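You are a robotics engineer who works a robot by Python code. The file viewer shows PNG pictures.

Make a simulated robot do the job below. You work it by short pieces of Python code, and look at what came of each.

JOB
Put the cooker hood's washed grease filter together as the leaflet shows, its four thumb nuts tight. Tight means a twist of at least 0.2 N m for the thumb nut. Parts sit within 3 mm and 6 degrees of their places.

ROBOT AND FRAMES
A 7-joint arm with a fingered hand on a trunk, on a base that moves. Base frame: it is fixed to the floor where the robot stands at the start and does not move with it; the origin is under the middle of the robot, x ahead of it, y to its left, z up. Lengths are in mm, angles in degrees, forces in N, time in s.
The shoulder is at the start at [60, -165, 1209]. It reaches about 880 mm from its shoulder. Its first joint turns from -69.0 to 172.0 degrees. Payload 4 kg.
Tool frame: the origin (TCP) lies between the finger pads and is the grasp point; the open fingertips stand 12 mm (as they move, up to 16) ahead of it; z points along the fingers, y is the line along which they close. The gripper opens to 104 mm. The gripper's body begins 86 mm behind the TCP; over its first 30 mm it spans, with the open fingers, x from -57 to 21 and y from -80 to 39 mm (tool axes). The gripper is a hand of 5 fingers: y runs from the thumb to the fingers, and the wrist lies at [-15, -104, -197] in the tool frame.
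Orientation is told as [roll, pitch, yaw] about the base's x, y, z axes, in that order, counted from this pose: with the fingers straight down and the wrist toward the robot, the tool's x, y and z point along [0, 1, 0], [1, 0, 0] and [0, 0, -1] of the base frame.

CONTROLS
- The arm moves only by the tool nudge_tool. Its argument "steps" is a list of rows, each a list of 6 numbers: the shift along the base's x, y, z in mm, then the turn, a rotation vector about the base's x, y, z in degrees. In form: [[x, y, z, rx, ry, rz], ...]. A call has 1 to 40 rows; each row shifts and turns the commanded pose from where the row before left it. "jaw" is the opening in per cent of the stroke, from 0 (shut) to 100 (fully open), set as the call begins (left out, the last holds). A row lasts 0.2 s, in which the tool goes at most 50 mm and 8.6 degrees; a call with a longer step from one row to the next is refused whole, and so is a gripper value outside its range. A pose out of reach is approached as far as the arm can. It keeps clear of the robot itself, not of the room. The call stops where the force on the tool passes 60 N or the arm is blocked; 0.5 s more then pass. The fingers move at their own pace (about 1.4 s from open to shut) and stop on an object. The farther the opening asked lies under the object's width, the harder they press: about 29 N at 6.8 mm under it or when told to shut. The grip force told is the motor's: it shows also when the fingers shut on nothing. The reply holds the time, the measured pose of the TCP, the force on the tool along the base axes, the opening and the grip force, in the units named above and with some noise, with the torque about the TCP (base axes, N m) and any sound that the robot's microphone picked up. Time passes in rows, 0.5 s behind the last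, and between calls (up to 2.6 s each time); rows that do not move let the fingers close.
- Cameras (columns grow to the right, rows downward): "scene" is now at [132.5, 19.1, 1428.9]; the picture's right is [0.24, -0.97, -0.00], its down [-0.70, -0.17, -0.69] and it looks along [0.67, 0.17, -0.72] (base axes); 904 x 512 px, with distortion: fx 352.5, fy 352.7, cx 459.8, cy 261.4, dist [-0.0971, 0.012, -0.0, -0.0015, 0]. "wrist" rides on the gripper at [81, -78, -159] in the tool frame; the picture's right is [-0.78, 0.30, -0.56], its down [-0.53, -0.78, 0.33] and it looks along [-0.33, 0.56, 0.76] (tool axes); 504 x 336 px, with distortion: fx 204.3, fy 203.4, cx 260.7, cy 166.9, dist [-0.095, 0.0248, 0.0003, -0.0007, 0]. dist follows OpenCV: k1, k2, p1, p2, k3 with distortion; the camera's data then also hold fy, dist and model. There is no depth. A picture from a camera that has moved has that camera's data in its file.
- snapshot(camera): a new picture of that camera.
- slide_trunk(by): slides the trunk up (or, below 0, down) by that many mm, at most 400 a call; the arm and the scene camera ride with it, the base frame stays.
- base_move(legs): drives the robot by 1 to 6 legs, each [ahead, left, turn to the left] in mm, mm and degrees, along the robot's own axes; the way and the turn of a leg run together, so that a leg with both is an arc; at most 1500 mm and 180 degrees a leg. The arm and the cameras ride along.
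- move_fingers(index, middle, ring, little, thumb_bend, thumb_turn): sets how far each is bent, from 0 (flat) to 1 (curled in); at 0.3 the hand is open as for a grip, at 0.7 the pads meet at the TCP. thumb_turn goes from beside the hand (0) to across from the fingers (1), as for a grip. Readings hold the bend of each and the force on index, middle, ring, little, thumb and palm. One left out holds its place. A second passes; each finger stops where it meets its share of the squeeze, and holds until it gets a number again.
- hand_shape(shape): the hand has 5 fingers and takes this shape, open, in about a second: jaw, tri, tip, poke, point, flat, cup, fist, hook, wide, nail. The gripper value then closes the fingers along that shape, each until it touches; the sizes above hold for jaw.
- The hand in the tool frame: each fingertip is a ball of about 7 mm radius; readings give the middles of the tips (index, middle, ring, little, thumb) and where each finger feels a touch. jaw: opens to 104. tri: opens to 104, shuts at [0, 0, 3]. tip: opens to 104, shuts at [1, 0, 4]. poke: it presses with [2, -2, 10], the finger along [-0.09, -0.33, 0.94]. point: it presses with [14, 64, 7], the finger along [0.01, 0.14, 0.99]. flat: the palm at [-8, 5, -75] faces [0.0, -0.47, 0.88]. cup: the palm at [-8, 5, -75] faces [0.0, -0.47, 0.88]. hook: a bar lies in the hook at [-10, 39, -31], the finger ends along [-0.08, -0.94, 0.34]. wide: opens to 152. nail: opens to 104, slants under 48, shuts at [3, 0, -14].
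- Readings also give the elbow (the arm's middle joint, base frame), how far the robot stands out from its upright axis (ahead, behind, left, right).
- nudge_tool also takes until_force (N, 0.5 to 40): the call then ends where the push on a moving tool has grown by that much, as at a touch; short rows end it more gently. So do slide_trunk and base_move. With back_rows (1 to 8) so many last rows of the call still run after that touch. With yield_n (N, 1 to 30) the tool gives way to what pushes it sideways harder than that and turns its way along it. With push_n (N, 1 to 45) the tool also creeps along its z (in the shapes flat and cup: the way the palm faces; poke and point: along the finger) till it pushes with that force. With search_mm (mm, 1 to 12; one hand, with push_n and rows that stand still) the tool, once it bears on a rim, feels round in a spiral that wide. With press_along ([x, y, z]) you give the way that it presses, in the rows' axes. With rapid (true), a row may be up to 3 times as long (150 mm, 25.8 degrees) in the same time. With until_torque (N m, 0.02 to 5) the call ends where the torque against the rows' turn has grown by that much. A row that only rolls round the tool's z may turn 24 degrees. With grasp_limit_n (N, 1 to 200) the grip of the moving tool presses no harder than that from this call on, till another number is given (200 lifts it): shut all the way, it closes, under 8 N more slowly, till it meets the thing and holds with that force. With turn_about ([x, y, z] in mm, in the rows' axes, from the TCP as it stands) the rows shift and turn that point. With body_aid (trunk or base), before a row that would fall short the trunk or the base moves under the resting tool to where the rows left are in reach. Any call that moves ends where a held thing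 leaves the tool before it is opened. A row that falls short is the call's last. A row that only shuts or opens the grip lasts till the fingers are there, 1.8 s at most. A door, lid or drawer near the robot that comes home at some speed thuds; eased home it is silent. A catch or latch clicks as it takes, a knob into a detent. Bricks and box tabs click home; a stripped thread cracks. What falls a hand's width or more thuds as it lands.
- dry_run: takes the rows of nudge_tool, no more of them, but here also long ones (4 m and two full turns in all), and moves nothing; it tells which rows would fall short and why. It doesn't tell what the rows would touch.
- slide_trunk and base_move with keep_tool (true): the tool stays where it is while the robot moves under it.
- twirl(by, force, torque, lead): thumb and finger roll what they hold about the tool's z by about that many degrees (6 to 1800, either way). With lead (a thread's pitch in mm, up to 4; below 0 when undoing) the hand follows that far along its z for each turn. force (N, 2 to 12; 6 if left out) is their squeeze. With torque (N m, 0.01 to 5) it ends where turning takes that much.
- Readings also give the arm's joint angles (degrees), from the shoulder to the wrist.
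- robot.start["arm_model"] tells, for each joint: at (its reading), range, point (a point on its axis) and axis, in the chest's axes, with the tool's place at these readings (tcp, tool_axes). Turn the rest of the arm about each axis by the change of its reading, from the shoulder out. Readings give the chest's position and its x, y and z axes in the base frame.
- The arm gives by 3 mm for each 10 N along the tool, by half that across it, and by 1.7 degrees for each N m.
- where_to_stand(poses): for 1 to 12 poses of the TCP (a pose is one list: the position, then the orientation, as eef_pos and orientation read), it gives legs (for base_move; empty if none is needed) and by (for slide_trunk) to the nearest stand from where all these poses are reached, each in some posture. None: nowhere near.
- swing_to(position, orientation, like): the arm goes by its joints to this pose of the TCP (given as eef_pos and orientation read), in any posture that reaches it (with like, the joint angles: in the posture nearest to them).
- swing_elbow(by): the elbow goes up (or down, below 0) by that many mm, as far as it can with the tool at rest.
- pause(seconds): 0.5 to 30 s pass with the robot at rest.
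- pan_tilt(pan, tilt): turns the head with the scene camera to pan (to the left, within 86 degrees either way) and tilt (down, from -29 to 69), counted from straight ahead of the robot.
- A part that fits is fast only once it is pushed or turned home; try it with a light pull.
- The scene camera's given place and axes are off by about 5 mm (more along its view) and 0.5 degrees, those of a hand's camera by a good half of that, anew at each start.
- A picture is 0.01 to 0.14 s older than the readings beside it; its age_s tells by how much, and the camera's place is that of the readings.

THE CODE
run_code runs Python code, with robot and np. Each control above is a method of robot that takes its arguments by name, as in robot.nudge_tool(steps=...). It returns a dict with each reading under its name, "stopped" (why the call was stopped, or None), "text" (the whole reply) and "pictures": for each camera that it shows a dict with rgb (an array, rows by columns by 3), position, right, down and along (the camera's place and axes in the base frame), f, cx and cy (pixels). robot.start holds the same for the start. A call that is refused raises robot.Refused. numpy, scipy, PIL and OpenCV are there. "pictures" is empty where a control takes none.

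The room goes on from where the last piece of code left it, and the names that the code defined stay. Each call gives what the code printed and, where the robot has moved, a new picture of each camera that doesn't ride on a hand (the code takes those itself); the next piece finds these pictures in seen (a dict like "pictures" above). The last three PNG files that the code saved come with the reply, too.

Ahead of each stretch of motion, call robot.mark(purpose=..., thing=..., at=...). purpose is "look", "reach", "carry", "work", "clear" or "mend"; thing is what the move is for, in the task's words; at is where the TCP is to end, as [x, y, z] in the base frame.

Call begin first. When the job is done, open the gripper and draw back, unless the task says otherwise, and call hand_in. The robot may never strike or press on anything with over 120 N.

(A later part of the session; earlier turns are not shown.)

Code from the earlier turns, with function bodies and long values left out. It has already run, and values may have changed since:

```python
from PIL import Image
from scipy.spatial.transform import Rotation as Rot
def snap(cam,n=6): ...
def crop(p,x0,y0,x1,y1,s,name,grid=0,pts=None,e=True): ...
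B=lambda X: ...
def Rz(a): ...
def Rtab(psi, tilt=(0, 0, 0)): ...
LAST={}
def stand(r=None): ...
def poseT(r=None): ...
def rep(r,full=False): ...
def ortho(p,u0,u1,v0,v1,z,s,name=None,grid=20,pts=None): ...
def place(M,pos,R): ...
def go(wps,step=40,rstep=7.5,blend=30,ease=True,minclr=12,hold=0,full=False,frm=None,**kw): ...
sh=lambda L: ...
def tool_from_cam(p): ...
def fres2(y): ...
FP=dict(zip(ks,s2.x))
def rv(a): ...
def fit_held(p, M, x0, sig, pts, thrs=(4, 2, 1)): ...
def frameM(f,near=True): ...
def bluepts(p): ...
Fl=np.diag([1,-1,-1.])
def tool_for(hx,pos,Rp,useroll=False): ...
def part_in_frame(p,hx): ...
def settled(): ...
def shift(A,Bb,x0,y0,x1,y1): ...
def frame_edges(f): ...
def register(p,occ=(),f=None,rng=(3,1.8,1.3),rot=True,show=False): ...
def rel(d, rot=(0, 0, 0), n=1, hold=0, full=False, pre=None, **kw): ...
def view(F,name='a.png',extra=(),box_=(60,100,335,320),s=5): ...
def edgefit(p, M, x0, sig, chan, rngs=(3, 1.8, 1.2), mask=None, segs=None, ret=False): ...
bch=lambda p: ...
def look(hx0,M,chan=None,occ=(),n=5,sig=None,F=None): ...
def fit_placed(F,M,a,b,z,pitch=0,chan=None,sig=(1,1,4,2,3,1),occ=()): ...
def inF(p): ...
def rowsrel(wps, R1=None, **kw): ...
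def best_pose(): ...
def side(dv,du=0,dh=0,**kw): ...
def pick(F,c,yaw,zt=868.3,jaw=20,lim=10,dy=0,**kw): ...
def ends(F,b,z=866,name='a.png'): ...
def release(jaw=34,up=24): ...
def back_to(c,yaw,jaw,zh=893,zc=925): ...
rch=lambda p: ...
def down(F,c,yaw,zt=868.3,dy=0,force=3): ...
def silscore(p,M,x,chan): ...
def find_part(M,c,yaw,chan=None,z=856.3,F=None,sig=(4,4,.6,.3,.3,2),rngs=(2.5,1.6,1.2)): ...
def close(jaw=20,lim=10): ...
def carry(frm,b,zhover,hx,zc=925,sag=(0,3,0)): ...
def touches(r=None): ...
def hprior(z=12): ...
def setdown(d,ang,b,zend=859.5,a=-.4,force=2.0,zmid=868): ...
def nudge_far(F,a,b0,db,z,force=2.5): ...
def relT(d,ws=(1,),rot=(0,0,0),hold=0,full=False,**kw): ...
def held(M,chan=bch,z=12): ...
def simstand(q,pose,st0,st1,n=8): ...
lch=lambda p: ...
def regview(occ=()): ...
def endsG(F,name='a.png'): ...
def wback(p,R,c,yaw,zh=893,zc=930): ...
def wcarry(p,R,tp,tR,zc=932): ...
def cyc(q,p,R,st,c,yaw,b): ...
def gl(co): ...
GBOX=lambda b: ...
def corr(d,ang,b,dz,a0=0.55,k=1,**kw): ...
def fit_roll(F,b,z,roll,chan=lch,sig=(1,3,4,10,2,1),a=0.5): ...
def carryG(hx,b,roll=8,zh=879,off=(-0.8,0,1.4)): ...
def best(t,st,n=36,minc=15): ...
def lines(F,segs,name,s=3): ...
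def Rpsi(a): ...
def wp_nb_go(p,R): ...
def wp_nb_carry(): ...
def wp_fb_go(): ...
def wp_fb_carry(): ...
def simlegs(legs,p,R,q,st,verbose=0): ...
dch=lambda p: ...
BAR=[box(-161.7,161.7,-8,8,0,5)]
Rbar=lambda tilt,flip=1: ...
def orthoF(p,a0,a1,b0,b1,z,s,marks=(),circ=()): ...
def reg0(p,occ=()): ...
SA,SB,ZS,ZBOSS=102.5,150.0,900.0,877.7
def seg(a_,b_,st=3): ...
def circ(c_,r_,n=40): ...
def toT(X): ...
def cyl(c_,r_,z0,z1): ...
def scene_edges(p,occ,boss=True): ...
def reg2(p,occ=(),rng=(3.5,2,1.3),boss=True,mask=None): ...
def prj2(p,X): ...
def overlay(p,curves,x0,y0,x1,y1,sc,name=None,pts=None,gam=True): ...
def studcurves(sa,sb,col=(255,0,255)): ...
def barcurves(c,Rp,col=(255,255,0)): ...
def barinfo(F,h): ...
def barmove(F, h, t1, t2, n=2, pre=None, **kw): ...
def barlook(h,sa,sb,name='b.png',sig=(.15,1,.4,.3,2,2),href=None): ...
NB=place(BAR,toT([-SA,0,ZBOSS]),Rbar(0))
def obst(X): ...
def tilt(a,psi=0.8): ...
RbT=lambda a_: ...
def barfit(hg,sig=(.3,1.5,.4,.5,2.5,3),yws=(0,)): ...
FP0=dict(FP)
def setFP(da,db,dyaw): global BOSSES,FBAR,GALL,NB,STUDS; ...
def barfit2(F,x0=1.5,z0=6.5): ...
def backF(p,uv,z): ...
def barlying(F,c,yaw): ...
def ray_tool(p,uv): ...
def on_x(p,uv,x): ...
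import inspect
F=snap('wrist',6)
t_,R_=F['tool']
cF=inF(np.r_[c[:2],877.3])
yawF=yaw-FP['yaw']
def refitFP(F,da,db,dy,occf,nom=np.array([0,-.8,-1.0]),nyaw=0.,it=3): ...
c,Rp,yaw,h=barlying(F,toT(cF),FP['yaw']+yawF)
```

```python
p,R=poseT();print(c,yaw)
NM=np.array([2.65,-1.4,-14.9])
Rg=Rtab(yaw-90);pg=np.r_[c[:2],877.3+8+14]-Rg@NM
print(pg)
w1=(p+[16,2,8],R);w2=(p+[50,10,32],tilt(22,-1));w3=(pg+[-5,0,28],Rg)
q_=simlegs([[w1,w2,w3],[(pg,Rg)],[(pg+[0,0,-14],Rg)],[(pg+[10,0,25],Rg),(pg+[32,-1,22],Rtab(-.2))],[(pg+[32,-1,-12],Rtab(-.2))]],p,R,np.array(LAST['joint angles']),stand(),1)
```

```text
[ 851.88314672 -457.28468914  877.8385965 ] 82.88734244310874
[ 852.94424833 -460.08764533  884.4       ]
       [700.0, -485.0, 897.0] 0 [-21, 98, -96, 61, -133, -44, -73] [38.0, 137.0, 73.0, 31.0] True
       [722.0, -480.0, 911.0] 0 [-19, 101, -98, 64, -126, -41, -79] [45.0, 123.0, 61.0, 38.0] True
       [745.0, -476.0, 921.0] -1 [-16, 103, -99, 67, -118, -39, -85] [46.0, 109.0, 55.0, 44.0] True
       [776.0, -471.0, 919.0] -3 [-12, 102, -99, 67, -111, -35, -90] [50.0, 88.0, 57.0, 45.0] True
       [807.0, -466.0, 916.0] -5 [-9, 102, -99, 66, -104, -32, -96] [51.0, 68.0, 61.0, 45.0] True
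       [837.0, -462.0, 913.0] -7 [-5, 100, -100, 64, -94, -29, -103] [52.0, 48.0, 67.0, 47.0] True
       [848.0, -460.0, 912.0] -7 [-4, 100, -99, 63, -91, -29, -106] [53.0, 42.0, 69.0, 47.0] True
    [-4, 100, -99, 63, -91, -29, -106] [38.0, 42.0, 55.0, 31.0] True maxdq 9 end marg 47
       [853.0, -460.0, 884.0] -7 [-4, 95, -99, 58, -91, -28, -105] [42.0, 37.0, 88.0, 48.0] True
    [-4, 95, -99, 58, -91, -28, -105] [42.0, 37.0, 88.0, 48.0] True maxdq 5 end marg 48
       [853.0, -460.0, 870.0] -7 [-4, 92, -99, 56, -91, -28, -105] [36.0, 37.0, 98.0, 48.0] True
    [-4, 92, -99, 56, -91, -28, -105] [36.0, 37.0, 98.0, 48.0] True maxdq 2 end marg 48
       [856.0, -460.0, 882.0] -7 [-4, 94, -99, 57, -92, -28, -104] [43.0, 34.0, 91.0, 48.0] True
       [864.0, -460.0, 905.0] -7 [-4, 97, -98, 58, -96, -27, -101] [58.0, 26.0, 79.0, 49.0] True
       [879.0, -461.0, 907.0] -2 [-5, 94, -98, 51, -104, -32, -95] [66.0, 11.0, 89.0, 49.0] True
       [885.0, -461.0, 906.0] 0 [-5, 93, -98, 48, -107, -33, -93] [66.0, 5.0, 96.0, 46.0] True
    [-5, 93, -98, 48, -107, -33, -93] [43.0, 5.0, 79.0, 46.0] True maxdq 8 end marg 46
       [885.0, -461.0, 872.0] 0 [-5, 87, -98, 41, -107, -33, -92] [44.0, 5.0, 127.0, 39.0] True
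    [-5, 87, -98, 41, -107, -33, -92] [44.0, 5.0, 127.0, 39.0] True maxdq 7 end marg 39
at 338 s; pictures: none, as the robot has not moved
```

```python
robot.mark(purpose='reach',thing='second black bar',at=B(pg+[0,0,-14]).tolist())
w3=(pg+[-3,0,20],Rg)
go([(p+[14,2,6],R),w2,w3],step=34,blend=16)
rep(robot.hand_shape(shape='nail'),True)
r=rel([2,0,-10],n=4,jaw=25,hold=2,full=True)
F=snap('wrist',6);F['off']=np.zeros(3);reg2(F,NB+place(BAR,np.r_[c[:2],877.3],Rp))
c,Rp,yaw,h=barlying(F,c,yaw)
Image.fromarray(F['rgb']).resize((1512,1008),Image.BICUBIC).save('w.png')
```

```text
t340.3 P[844.5, -460.5, 903.0] psi-6.6 z[-0.009, -0.002, -1.0] F[0.1, 0.4, 0.4] M[0.01, -0.02, 0.0] gap0.0 gf0.1 ff[0.1, 0.0, 0.0, 0.1, 0.0, 0.0]
   q[-6, 98, -98, 62, -91, -30, -106] E[608, -284, 1338] st[170.5, -39.4, 53.8, 1310.7] clr[49.0, 45.0, 75.0]
   joints allow a turn about the tool's z of: [20.0, -40.0]
t341.2 P[844.8, -460.2, 903.2] psi-6.5 z[-0.009, -0.002, -1.0] F[0.5, -0.5, -0.4] M[-0.01, -0.05, 0.0] gap93.8 gf0.1 ff[0.1, 0.0, 0.1, 0.0, 0.0, 0.1]
   q[-6, 99, -98, 62, -91, -29, -106] E[608, -284, 1338] st[170.4, -39.4, 53.8, 1310.7] clr[49.0, 45.0, 75.0]
   tips[[0.0, 54.9, 3.2], [-8.1, -4.3, -47.4], [-25.4, -6.8, -55.2], [-37.0, -8.3, -61.7], [-0.3, -57.4, 1.8]] bend[0.32, 0.93, 0.95, 0.96, 0.35, 0.98]
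t343.4 P[846.3, -459.3, 892.8] psi-6.5 z[-0.009, -0.002, -1.0] F[-0.5, -0.5, -0.4] M[-0.02, -0.02, 0.0] gap26.6 gf0.1 ff[0.0, 0.0, 0.1, 0.0, 0.0, 0.0]
   q[-6, 97, -98, 60, -91, -29, -106] E[609, -287, 1332] st[170.4, -39.4, 53.8, 1310.7] clr[44.0, 43.0, 81.0]
   mean force: [0.13, 0.09, -0.05] / joints allow a turn about the tool's z of: [20.0, -40.0]
   tips[[2.3, 20.8, -14.5], [-8.1, -4.3, -47.4], [-25.4, -6.8, -55.2], [-35.9, -9.0, -61.5], [2.2, -21.0, -14.5]] bend[0.71, 0.93, 0.95, 0.96, 0.5, 1.0]
reg2 [ 0.35  0.38 -1.04  0.01 -0.   -0.26] 256 0.27 tool in frame [ 66.55  -0.56 891.3 ]
lying [ 71.57   2.98 877.31] 82.64 245 0.14 in hand [ 4.16  4.73 13.92 -0.6   0.25  0.46]
at 343 s; pictures: scene, w.png
```

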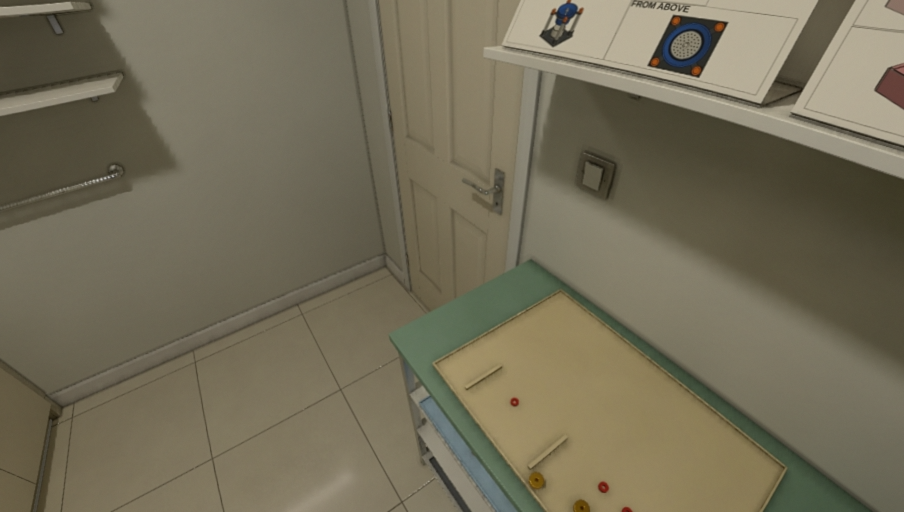

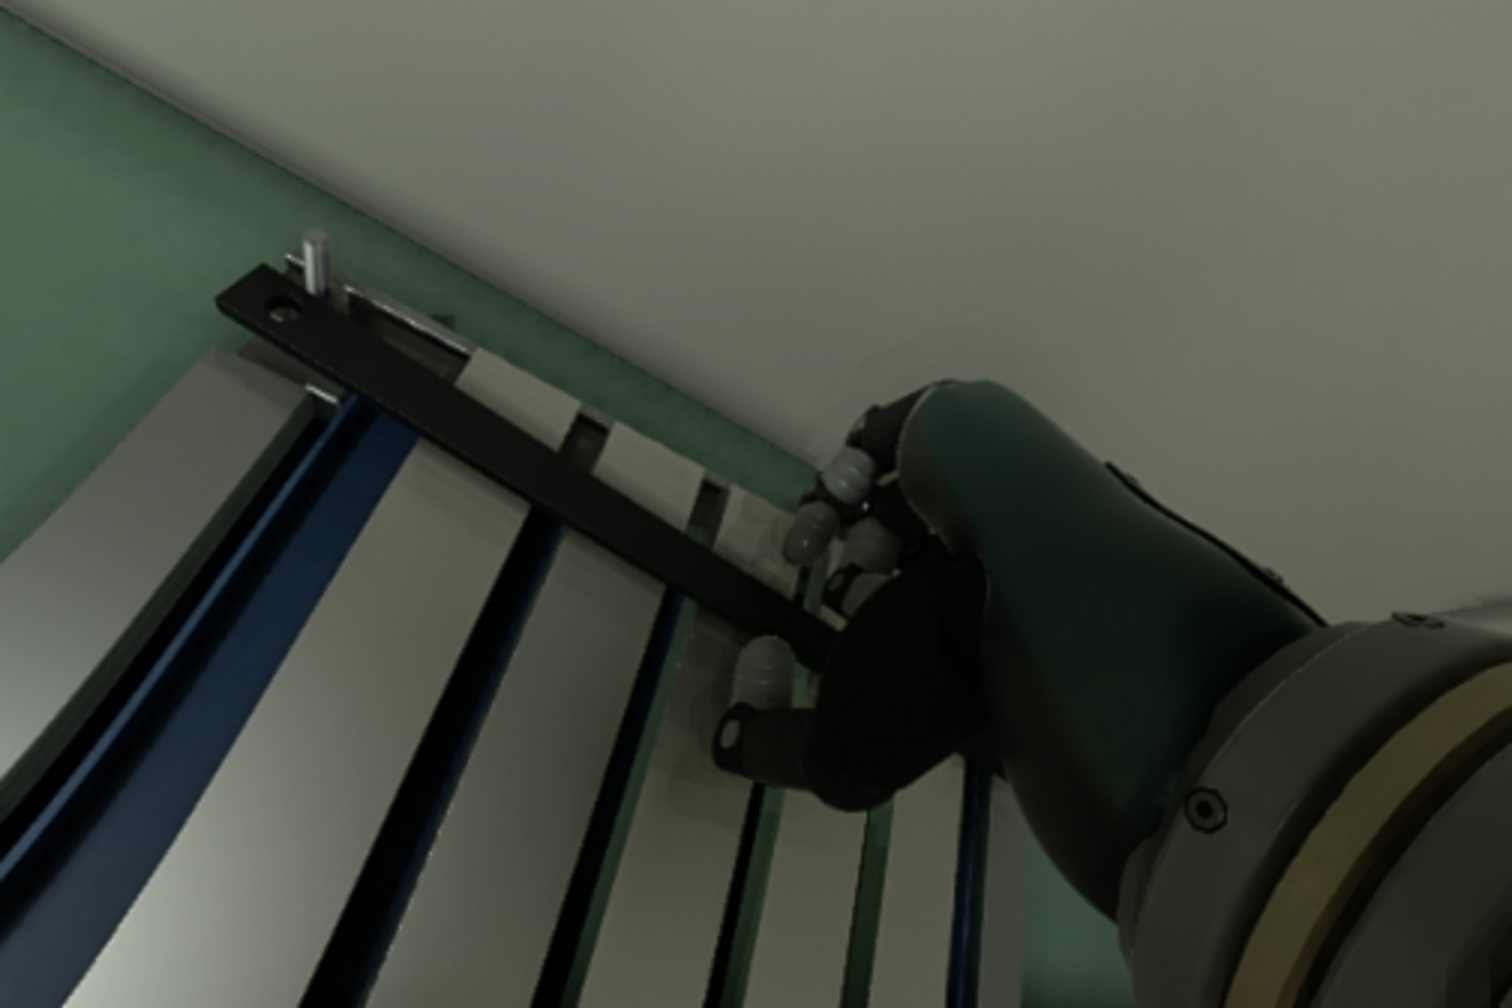

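```python
t_,R_=F['tool'];d=R_@np.array([h[0]-2.6,h[1]+.1,0]);d[2]=0;rot=R_@np.array([h[3],0,h[5]])
rows=[np.r_[B(d*.6+[0,0,-4]),B(rot*.6)].tolist(),np.r_[B(d*.4+[0,0,-6]),B(rot*.4)].tolist(),[0,0,-4,0,0,0],[0,0,-2.5,0,0,0]]
r=rep(robot.nudge_tool(steps=rows+[[0]*6]*2),True)
F=snap('wrist',6);F['off']=np.zeros(3);reg2(F,NB+place(BAR,np.r_[c[:2],877.3],Rp))
c,Rp,yaw,h=barlying(F,c,yaw)
Image.fromarray(crop(F,200,130,320,260,8,None)).save('w.png')
```

```text
t344.9 P[850.1, -459.7, 875.7] psi-7.1 z[0.002, 0.005, -1.0] F[0.5, -0.1, 0.4] M[0.03, -0.0, 0.03] gap26.6 gf0.0 ff[0.0, 0.0, 0.0, 0.0, 0.0, 0.0]
   q[-6, 94, -97, 58, -90, -28, -106] E[612, -286, 1319] st[170.4, -39.4, 53.8, 1310.7] clr[36.0, 41.0, 93.0]
   mean force: [-0.04, -0.13, 0.26] / joints allow a turn about the tool's z of: [20.0, -30.0]
   tips[[2.3, 20.8, -14.5], [-8.1, -4.3, -47.4], [-25.4, -6.8, -55.2], [-35.8, -7.7, -61.9], [2.2, -21.0, -14.5]] bend[0.71, 0.93, 0.95, 0.96, 0.5, 1.0]
reg2 [ 0.96  0.94 -1.42 -0.06  0.   -0.18] 235 0.29 tool in frame [ 69.98  -0.13 875.46]
lying [ 71.46   3.13 877.31] 82.65 238 0.14 in hand [ 3.42  1.06 -1.84  0.05 -0.08 -0.05]
at 345 s; pictures: scene, w.png
```

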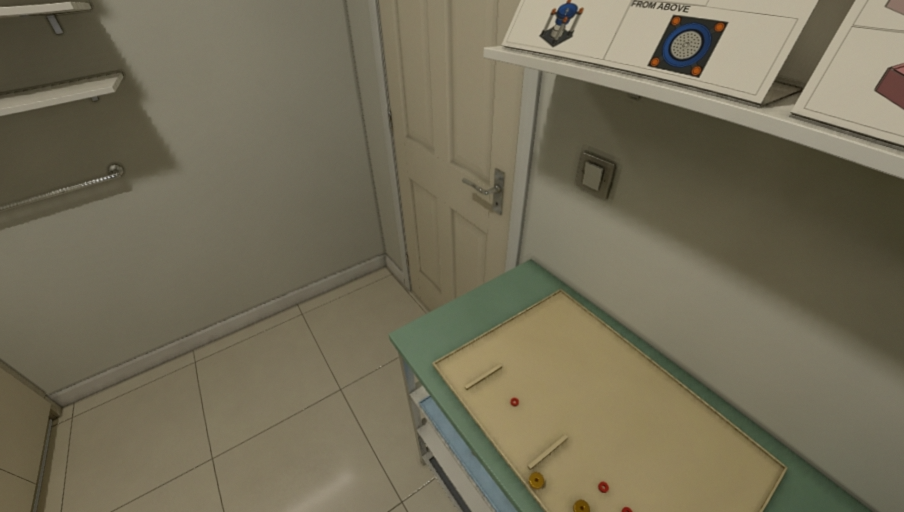

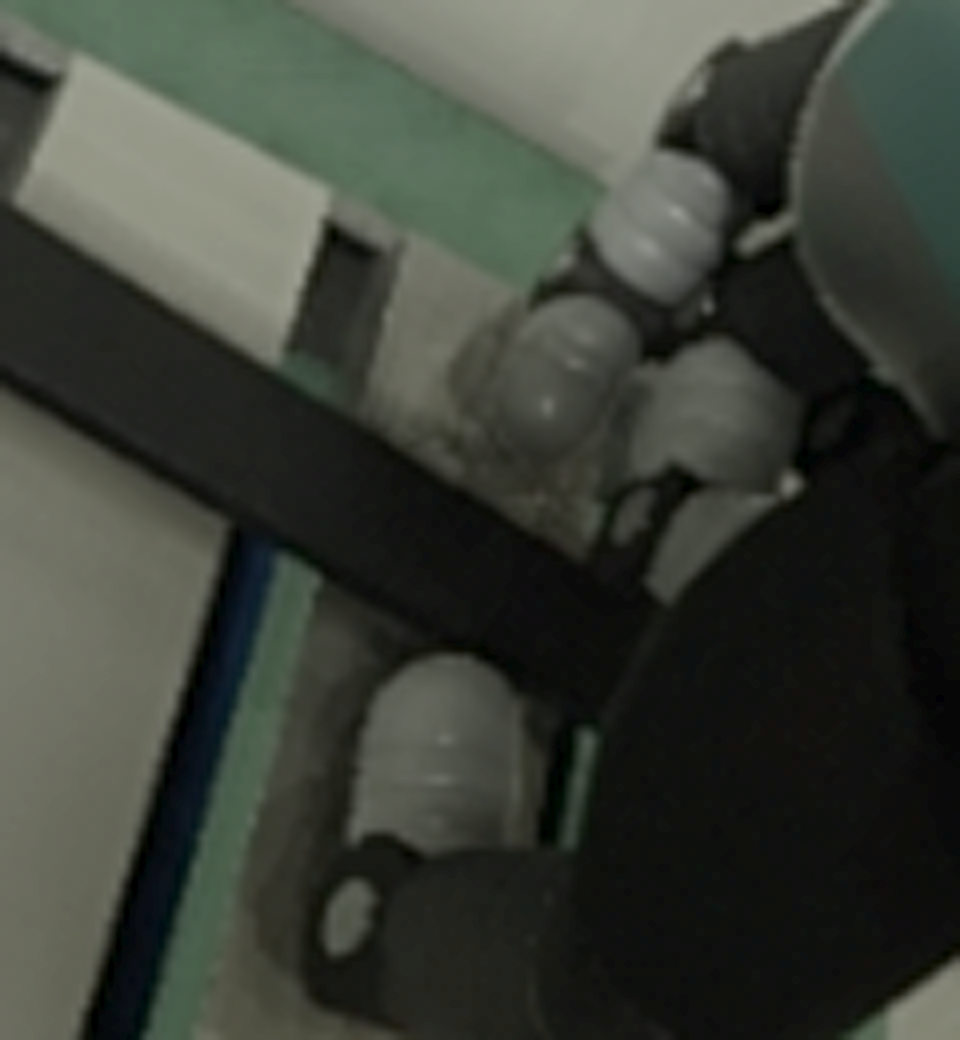

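```python
t_,R_=F['tool'];d=R_@np.array([h[0]-2.6,h[1]+.1,0]);d[2]=-1.5
r=rep(robot.nudge_tool(steps=[np.r_[B(d),0,0,0].tolist()]+[[0]*6]*3,push_n=3),True);print(touches())
```

```text
t346.2 P[852.2, -457.9, 872.0] psi-7.1 z[0.004, 0.005, -1.0] F[-1.0, 0.6, 3.6] M[0.03, 0.02, -0.02] gap26.6 gf0.0 ff[1.6, 0.0, 0.0, 0.0, 2.0, 0.1]
   q[-6, 93, -97, 56, -90, -28, -106] E[610, -288, 1311] st[170.2, -39.2, 53.8, 1309.5] clr[35.0, 38.0, 99.0]
   mean force: [-0.3, 0.23, 1.78] / touch: [[6.7, 14.5, -7.9], -, -, -, [1.1, -21.7, -7.4]] / joints allow a turn about the tool's z of: [20.0, -30.0]
   tips[[3.0, 20.4, -14.5], [-8.1, -4.3, -47.4], [-25.4, -6.8, -55.2], [-35.8, -7.7, -61.9], [2.2, -21.0, -14.5]] bend[0.71, 0.93, 0.95, 0.96, 0.5, 1.0]
[[6.7, 14.5, -7.9], None, None, None, [1.1, -21.7, -7.4]]
at 346 s; pictures: scene
```

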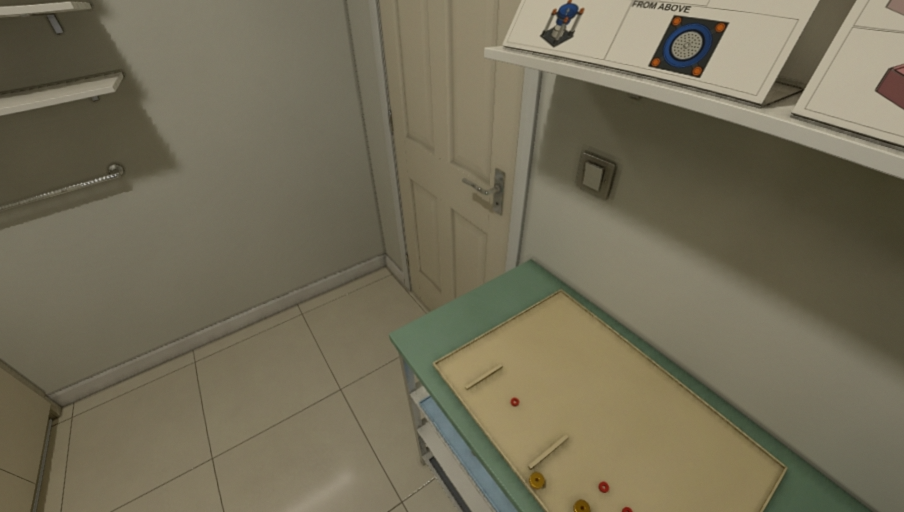

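```python
r=rep(robot.nudge_tool(steps=[[0]*6]*3,jaw=0,grasp_limit_n=7,push_n=3),True);print(touches())
F=snap('wrist',6);F['off']=np.zeros(3);reg2(F,NB+place(BAR,np.r_[c[:2],877.3],Rp))
h2,n,sd=edgefit(F,BAR,np.array([2.6,0,-7,0,0,0]),np.array([2,2,2,2,2,2]),dch(F),rngs=(4,2.5,1.5,1.2));print(h2.round(2),n,sd);barinfo(F,h2)
Image.fromarray(F['rgb']).resize((1512,1008),Image.BICUBIC).save('w.png')
```

```text
t347.3 P[853.1, -459.6, 871.4] psi-7.1 z[0.006, 0.003, -1.0] F[0.3, 0.2, 3.4] M[0.05, -0.05, 0.0] gap14.4 gf6.9 ff[3.9, 0.0, 0.0, 0.0, 1.0, 0.0]
   q[-6, 93, -97, 56, -90, -28, -106] E[610, -289, 1308] st[171.9, -39.9, 53.8, 1310.9] clr[37.0, 36.0, 96.0]
   mean force: [0.6, -0.11, 3.73] / touch: [[4.8, 14.1, -7.8], -, -, -, [1.8, -10.2, -13.5]] / joints allow a turn about the tool's z of: [20.0, -30.0]
   tips[[3.2, 12.4, -14.1], [-8.1, -4.3, -47.4], [-25.4, -6.8, -55.2], [-35.8, -7.7, -61.9], [2.6, -15.6, -14.8]] bend[0.74, 0.93, 0.95, 0.96, 0.5, 1.0]
[[4.8, 14.1, -7.8], None, None, None, [1.8, -10.2, -13.5]]
reg2 [ 0.32  0.26 -1.43 -0.06  0.01 -0.22] 225 0.28 tool in frame [ 72.61   0.02 871.23]
[ 3.08 -1.28 -6.51  0.02 -0.26 -0.12] 229 0.15
h [ 3.08 -1.28 -6.51  0.02 -0.26 -0.12] 
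  seen hole (bottom) [ 90.03 152.1  877.28]  hidden hole [  53.34 -145.65  878.2 ]
at 347 s; pictures: scene, w.png
```

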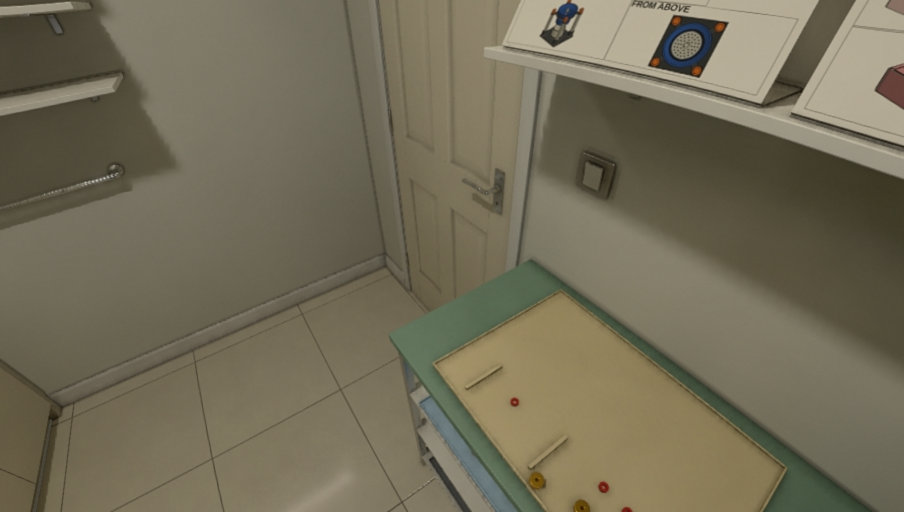

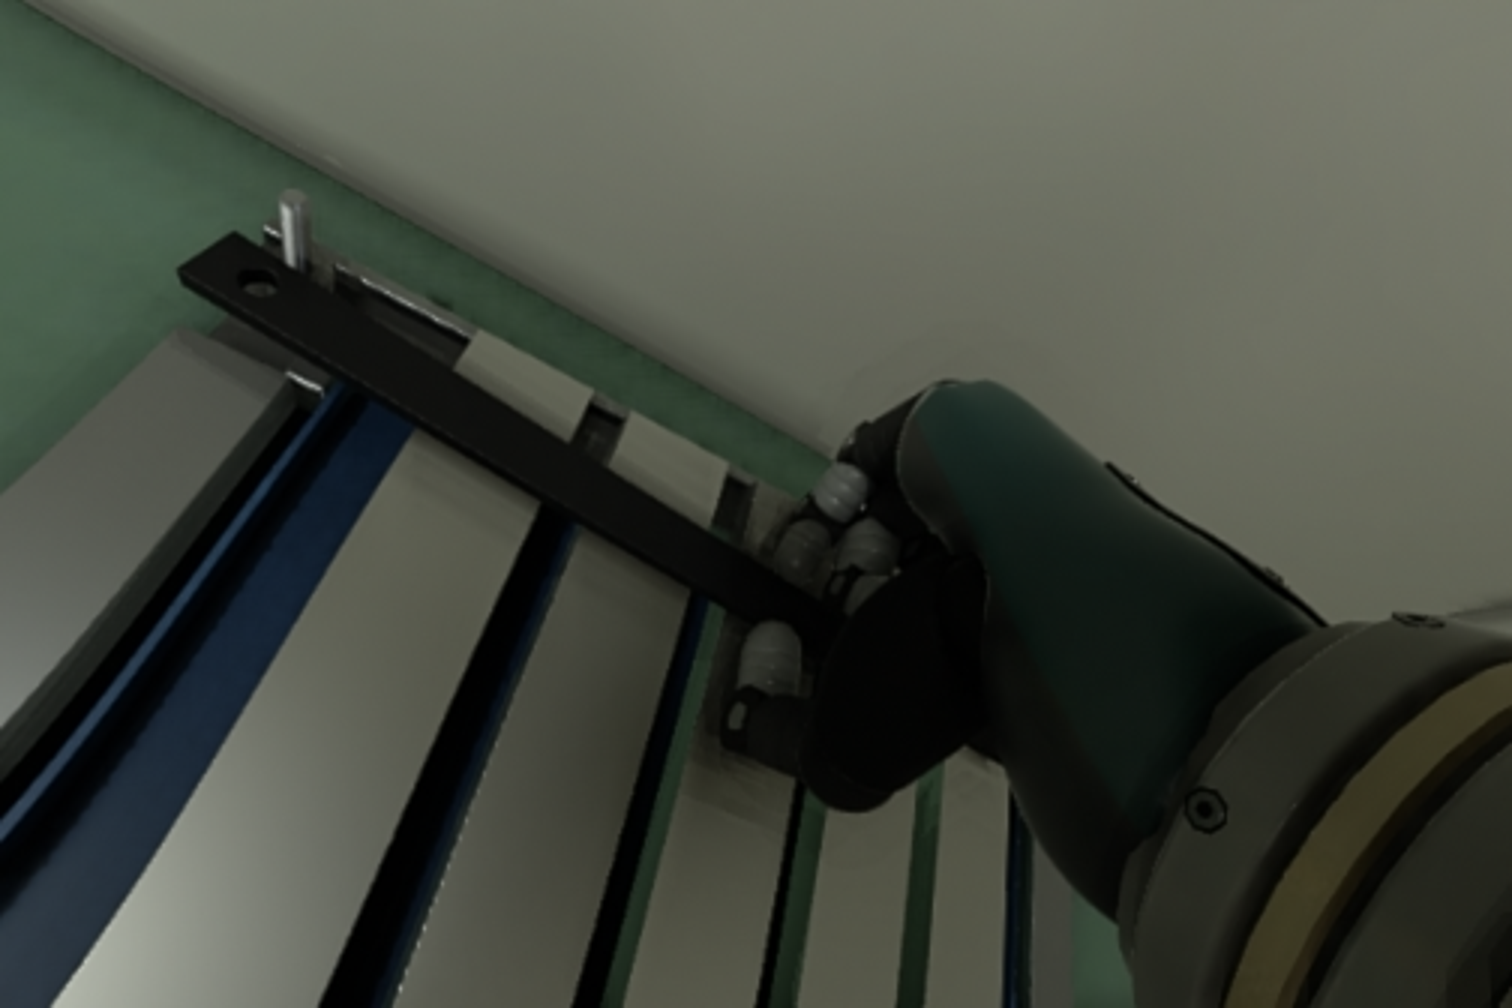

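```python
robot.mark(purpose='carry',thing='second black bar',at=B(toT([SA,-2.8,871.5])).tolist())
r=rep(robot.nudge_tool(steps=[[0,0,z,0,0,0] for z in (.8,.8,1.2,2,3)]+[[0]*6]*2),True);print(touches())
F=snap('wrist',6);F['off']=np.zeros(3)
h2,n,sd=edgefit(F,BAR,np.array([3,-1.3,-6.5,0,0,0]),np.array([1,2,2,4,2,2]),dch(F),rngs=(5,4,2.5,1.5,1.2));print(h2.round(2),n,sd)
t,R=tool_from_cam(F);F['Mh']=place(BAR,t+R@h2[:3],R@rv(h2[3:])@Fl);reg2(F,NB+F['Mh']);barinfo(F,h2)
Image.fromarray(F['rgb']).resize((1512,1008),Image.BICUBIC).save('w.png')
```

```text
t348.8 P[851.9, -458.6, 879.4] psi-7.1 z[0.002, 0.002, -1.0] F[-0.9, 0.2, -0.7] M[0.03, -0.01, 0.0] gap12.1 gf7.4 ff[5.4, 0.1, 0.0, 0.0, 5.2, 0.0]
   q[-6, 94, -97, 58, -90, -28, -106] E[609, -284, 1318] st[172.2, -40.2, 53.8, 1310.9] clr[39.0, 38.0, 90.0]
   mean force: [-0.14, 0.09, -0.87] / touch: [[0.6, 7.1, -10.0], -, -, -, [1.6, -9.3, -9.7]] / joints allow a turn about the tool's z of: [20.0, -40.0]
   tips[[3.3, 13.6, -14.2], [-8.7, -1.2, -59.3], [-25.1, -5.2, -65.0], [-36.9, -4.8, -70.4], [1.7, -13.6, -14.9]] bend[0.74, 1.0, 1.0, 1.0, 0.5, 1.0]
[[0.6, 7.1, -10.0], None, None, None, [1.6, -9.3, -9.7]]
[ 2.72 -0.06 -5.88  0.66 -2.35  0.63] 223 0.2
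reg2 [ 0.54 -0.04 -1.88 -0.02  0.01 -0.31] 235 0.27 tool in frame [ 70.88   0.34 877.62]
h [ 2.72 -0.06 -5.88  0.66 -2.35  0.63] 
  seen hole (bottom) [ 91.48 151.54 877.38]  hidden hole [  50.83 -145.45  889.61]
at 349 s; pictures: scene, w.png
```

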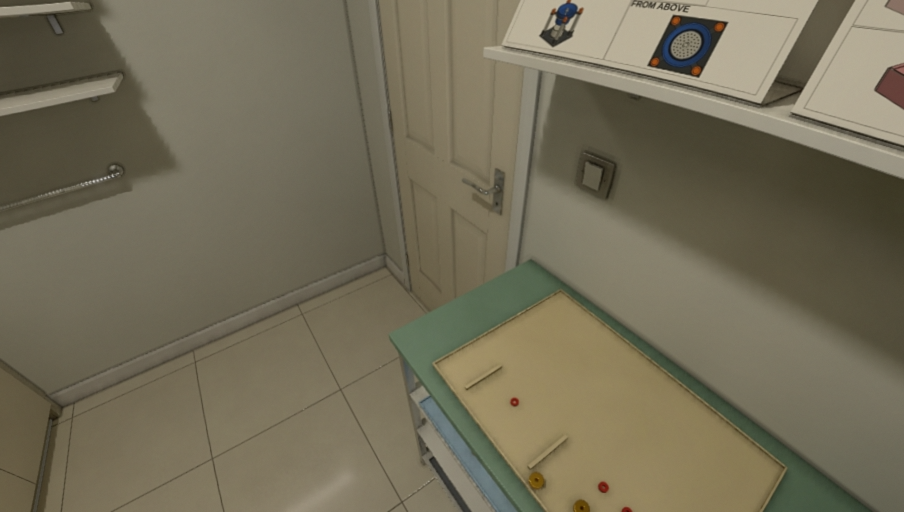

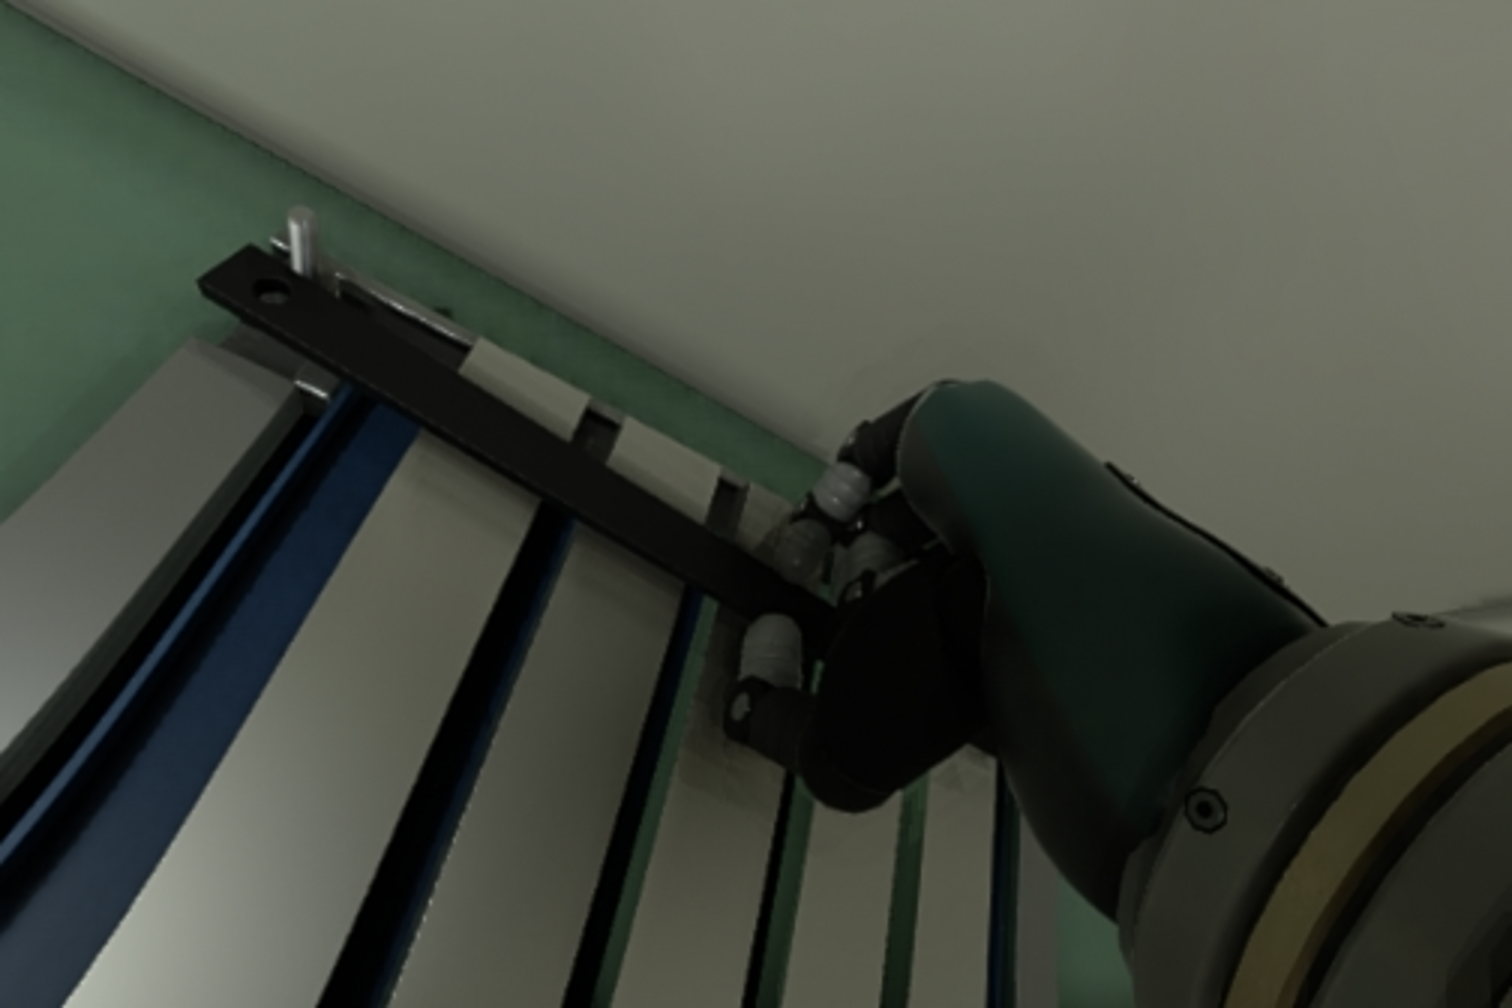

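```python
r=rep(robot.nudge_tool(steps=[[0,0,z,0,0,0] for z in (2,4,5,4,2)]+[[0]*6]*2),True);print(touches())
def barnow(h0,sig=(1,2,2,4,3,2),name='w.png'):
    F=snap('wrist',6);F['off']=np.zeros(3);res=[]
    for dp in (0,-3,-6,3):
        h_,n,sd=edgefit(F,BAR,np.array(h0)+[0,0,0,0,dp,0],np.array(sig),dch(F),rngs=(5,4,2.5,1.5,1.2));res.append((n/(sd+.15),n,sd,h_))
    _,n,sd,h2=max(res,key=lambda r:r[0]);print(h2.round(2),n,sd)
    t,R=tool_from_cam(F);F['Mh']=place(BAR,t+R@h2[:3],R@rv(h2[3:])@Fl);reg2(F,NB+F['Mh']);o=barinfo(F,h2)
    if name: Image.fromarray(F['rgb']).resize((1512,1008),Image.BICUBIC).save(name)
    return F,h2,o
F,h2,o=barnow(h2)
```

```text
t350.3 P[851.1, -457.9, 895.6] psi-7.1 z[0.002, 0.002, -1.0] F[0.8, -0.3, -1.1] M[-0.01, 0.05, -0.02] gap12.0 gf7.1 ff[5.3, 0.0, 0.0, 0.1, 5.3, 0.0]
   q[-6, 97, -97, 60, -90, -29, -106] E[608, -287, 1332] st[172.3, -40.2, 53.8, 1310.9] clr[49.0, 37.0, 78.0]
   mean force: [0.08, -0.08, -1.26] / touch: [[0.1, 6.4, -10.2], -, -, -, [-0.7, -8.8, -9.4]] / joints allow a turn about the tool's z of: [20.0, -40.0]
   tips[[3.3, 13.6, -14.2], [-8.7, -1.2, -59.3], [-25.1, -5.2, -65.0], [-37.0, -5.3, -71.2], [1.7, -13.6, -14.9]] bend[0.74, 1.0, 1.0, 1.0, 0.5, 1.0]
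[[0.1, 6.4, -10.2], None, None, None, [-0.7, -8.8, -9.4]]
[ 2.53  0.26 -5.06  1.21 -2.86  0.32] 210 0.21
reg2 [ 0.39  1.14 -2.01 -0.04  0.01 -0.27] 246 0.27 tool in frame [ 71.18   0.69 894.48]
h [ 2.53  0.26 -5.06  1.21 -2.86  0.32] 
  seen hole (bottom) [ 91.3  151.7  892.22]  hidden hole [  52.19 -145.38  906.85]
at 350 s; pictures: scene, w.png
```

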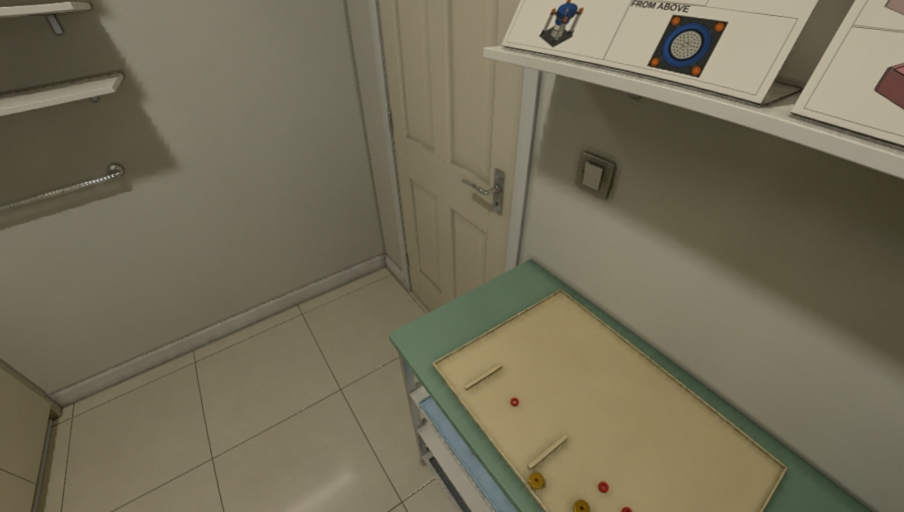

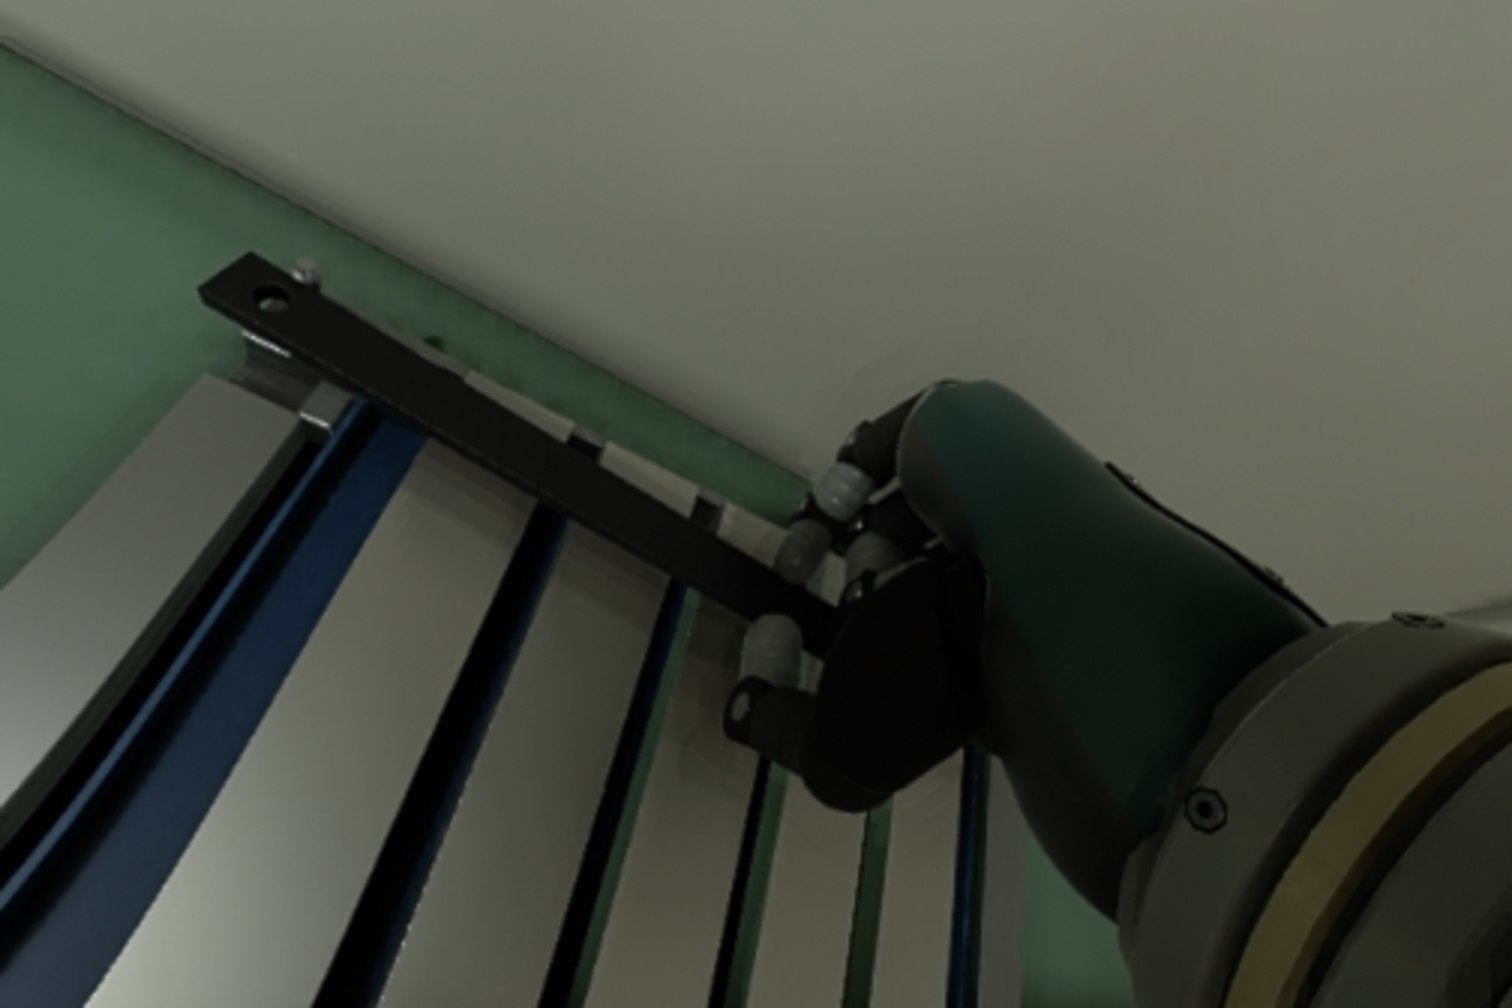

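```python
def bardelta(F,h,t1,t2):
    a_,R=F['tool'];c=a_+R@h[:3];Rp=R@rv(h[3:])@Fl;x0=Rp[:,0];T1=toT(t1);T2=toT(t2);x1=(T1-T2)/np.linalg.norm(T1-T2)
    rot=np.cross(x0,x1);dR=Rot.from_rotvec(rot).as_matrix();c1=T1-150*x1;d=(c1+dR@(a_-c))-a_
    return d,np.degrees(rot)
d,rot=bardelta(F,h2,[SA,150,903],[SA,-150,913]);print(d,rot)
wz=[.3,.5,.3,0,0,-.1];wl=[0,0,.15,.35,.35,.15]
rows=[np.r_[B([d[0]*b,d[1]*b,d[2]*a]),B([rot[0]*a,rot[1]*a,rot[2]*b])].tolist() for a,b in zip(wz,wl)]
r=rep(robot.nudge_tool(steps=rows),True);print(touches())
F,h2,o=barnow(h2,name=None)
a=overlay(F,studcurves(1,1)+barcurves(o[0],o[1]),55,65,125,135,12);a2=overlay(F,[],55,65,125,135,12)
Image.fromarray(np.hstack([a,a2])).save('b.png')
```

```text
[31.03852009 -3.18339225  8.42515926] [0.90255793 0.24507595 7.46530543]
t352.1 P[882.3, -460.1, 905.5] psi0.1 z[-0.004, 0.01, -1.0] F[0.3, 0.4, -0.9] M[-0.02, -0.02, 0.0] gap12.0 gf6.9 ff[5.3, 0.0, 0.0, 0.0, 5.2, 0.1]
   q[-9, 93, -96, 47, -106, -35, -92] E[606, -289, 1307] st[172.3, -40.1, 53.8, 1310.9] clr[67.0, 6.0, 97.0]
   touch: [[0.2, 7.7, -10.5], -, -, -, [-0.5, -8.8, -9.7]] / joints allow a turn about the tool's z of: [30.0, -20.0]
   tips[[3.3, 13.6, -14.2], [-8.7, -1.2, -59.3], [-25.1, -5.2, -65.0], [-37.0, -5.3, -71.2], [1.7, -13.6, -14.9]] bend[0.74, 1.0, 1.0, 1.0, 0.5, 1.0]
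[[0.2, 7.7, -10.5], None, None, None, [-0.5, -8.8, -9.7]]
[ 2.6   0.27 -5.05  0.93 -3.55  0.35] 238 0.15
reg2 [ 0.93 -0.13 -0.55 -0.04 -0.01 -0.14] 266 0.29 tool in frame [102.2   -2.69 903.99]
h [ 2.6   0.27 -5.05  0.93 -3.55  0.35] 
  seen hole (bottom) [102.97 149.66 901.14]  hidden hole [ 101.99 -149.92  917.  ]
at 352 s; pictures: scene, b.png
```

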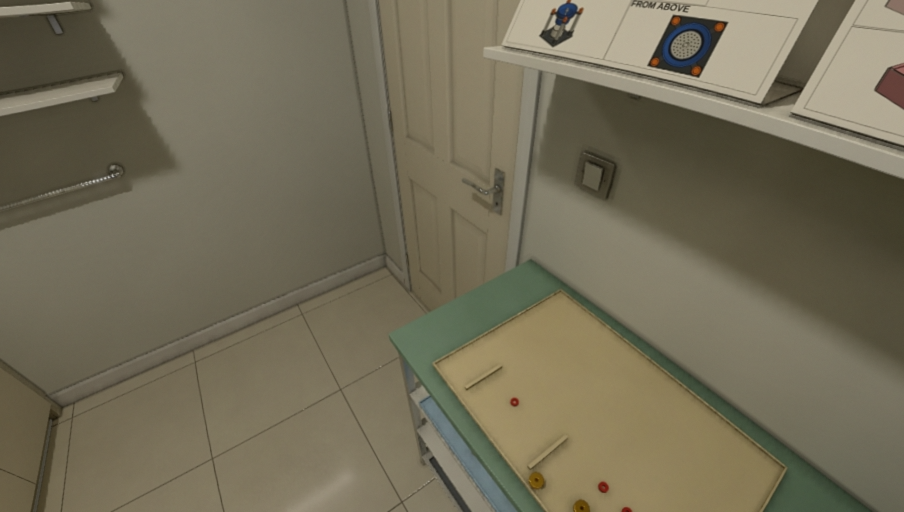

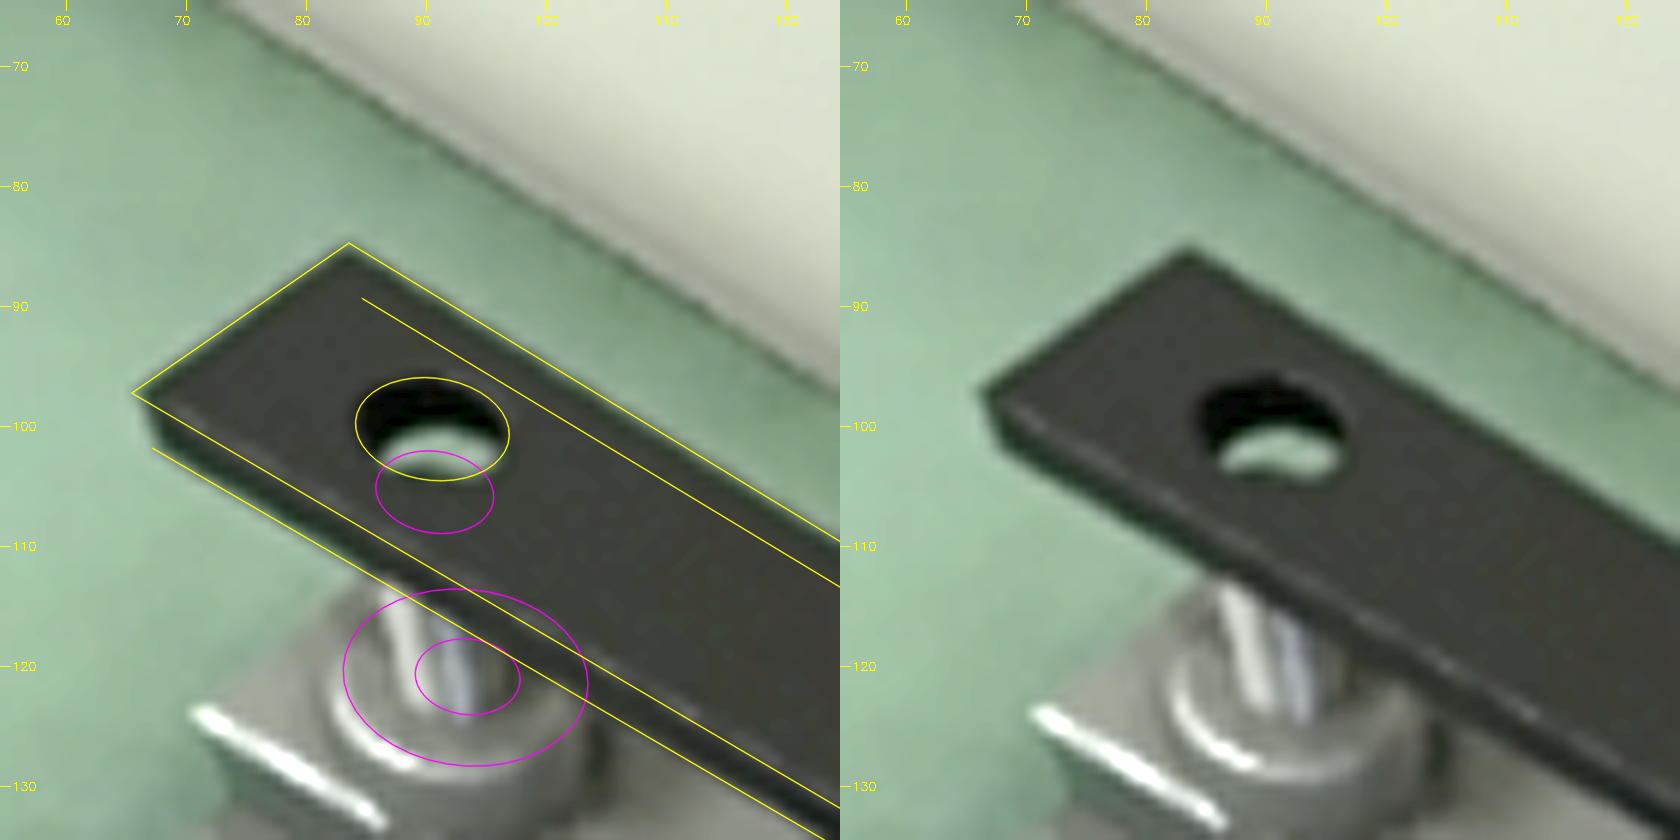

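```python
d,rot=bardelta(F,h2,[SA,150.1,894.5],[SA,-150,903.5]);print(d,rot)
rows=[np.r_[B([d[0]*b,d[1]*b,d[2]*a]),B(rot*e)].tolist() for a,b,e in zip([.3,.3,.25,.15],[1,0,0,0],[.15,.3,.3,.25])]
r=rep(robot.nudge_tool(steps=rows+[[0]*6]*2,until_force=3),True);print(touches())
F,h2,o=barnow(h2+[0,0,0,0,0,0],name='w.png')
a=overlay(F,studcurves(1,1)+barcurves(o[0],o[1]),55,65,125,135,12);a2=overlay(F,[],55,65,125,135,12)
Image.fromarray(np.hstack([a,a2])).save('b.png')
```

```text
[  0.03139338   0.41276277 -10.12914622] [1.31327513 0.00010127 0.18627553]
t353.4 P[882.5, -461.2, 894.4] psi0.7 z[-0.004, 0.03, -1.0] F[-0.1, 0.7, -1.8] M[0.0, 0.0, -0.01] gap12.0 gf7.4 ff[5.4, 0.0, 0.0, 0.0, 5.2, 0.0]
   q[-9, 90, -96, 43, -107, -37, -90] E[604, -289, 1292] st[173.3, -38.9, 53.8, 1310.2] clr[57.0, 7.0, 111.0]
   mean force: [0.12, 0.04, -1.05] / touch: [[0.0, 7.2, -10.4], -, -, -, [0.0, -9.4, -9.9]] / joints allow a turn about the tool's z of: [30.0, -10.0]
   tips[[3.3, 13.6, -14.2], [-8.7, -1.2, -59.3], [-25.1, -5.2, -65.0], [-37.0, -5.3, -71.2], [1.7, -13.6, -14.9]] bend[0.74, 1.0, 1.0, 1.0, 0.5, 1.0]
[[0.0, 7.2, -10.4], None, None, None, [0.0, -9.4, -9.9]]
[ 2.9   0.14 -5.3   0.87 -3.83  0.54] 245 0.13
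reg2 [ 0.31 -0.12 -0.2  -0.03  0.   -0.07] 228 0.29 tool in frame [102.17  -2.49 892.51]
h [ 2.9   0.14 -5.3   0.87 -3.83  0.54] 
  seen hole (bottom) [102.01 150.15 892.43]  hidden hole [ 102.61 -149.65  903.35]
at 353 s; pictures: scene, w.png, b.png
```

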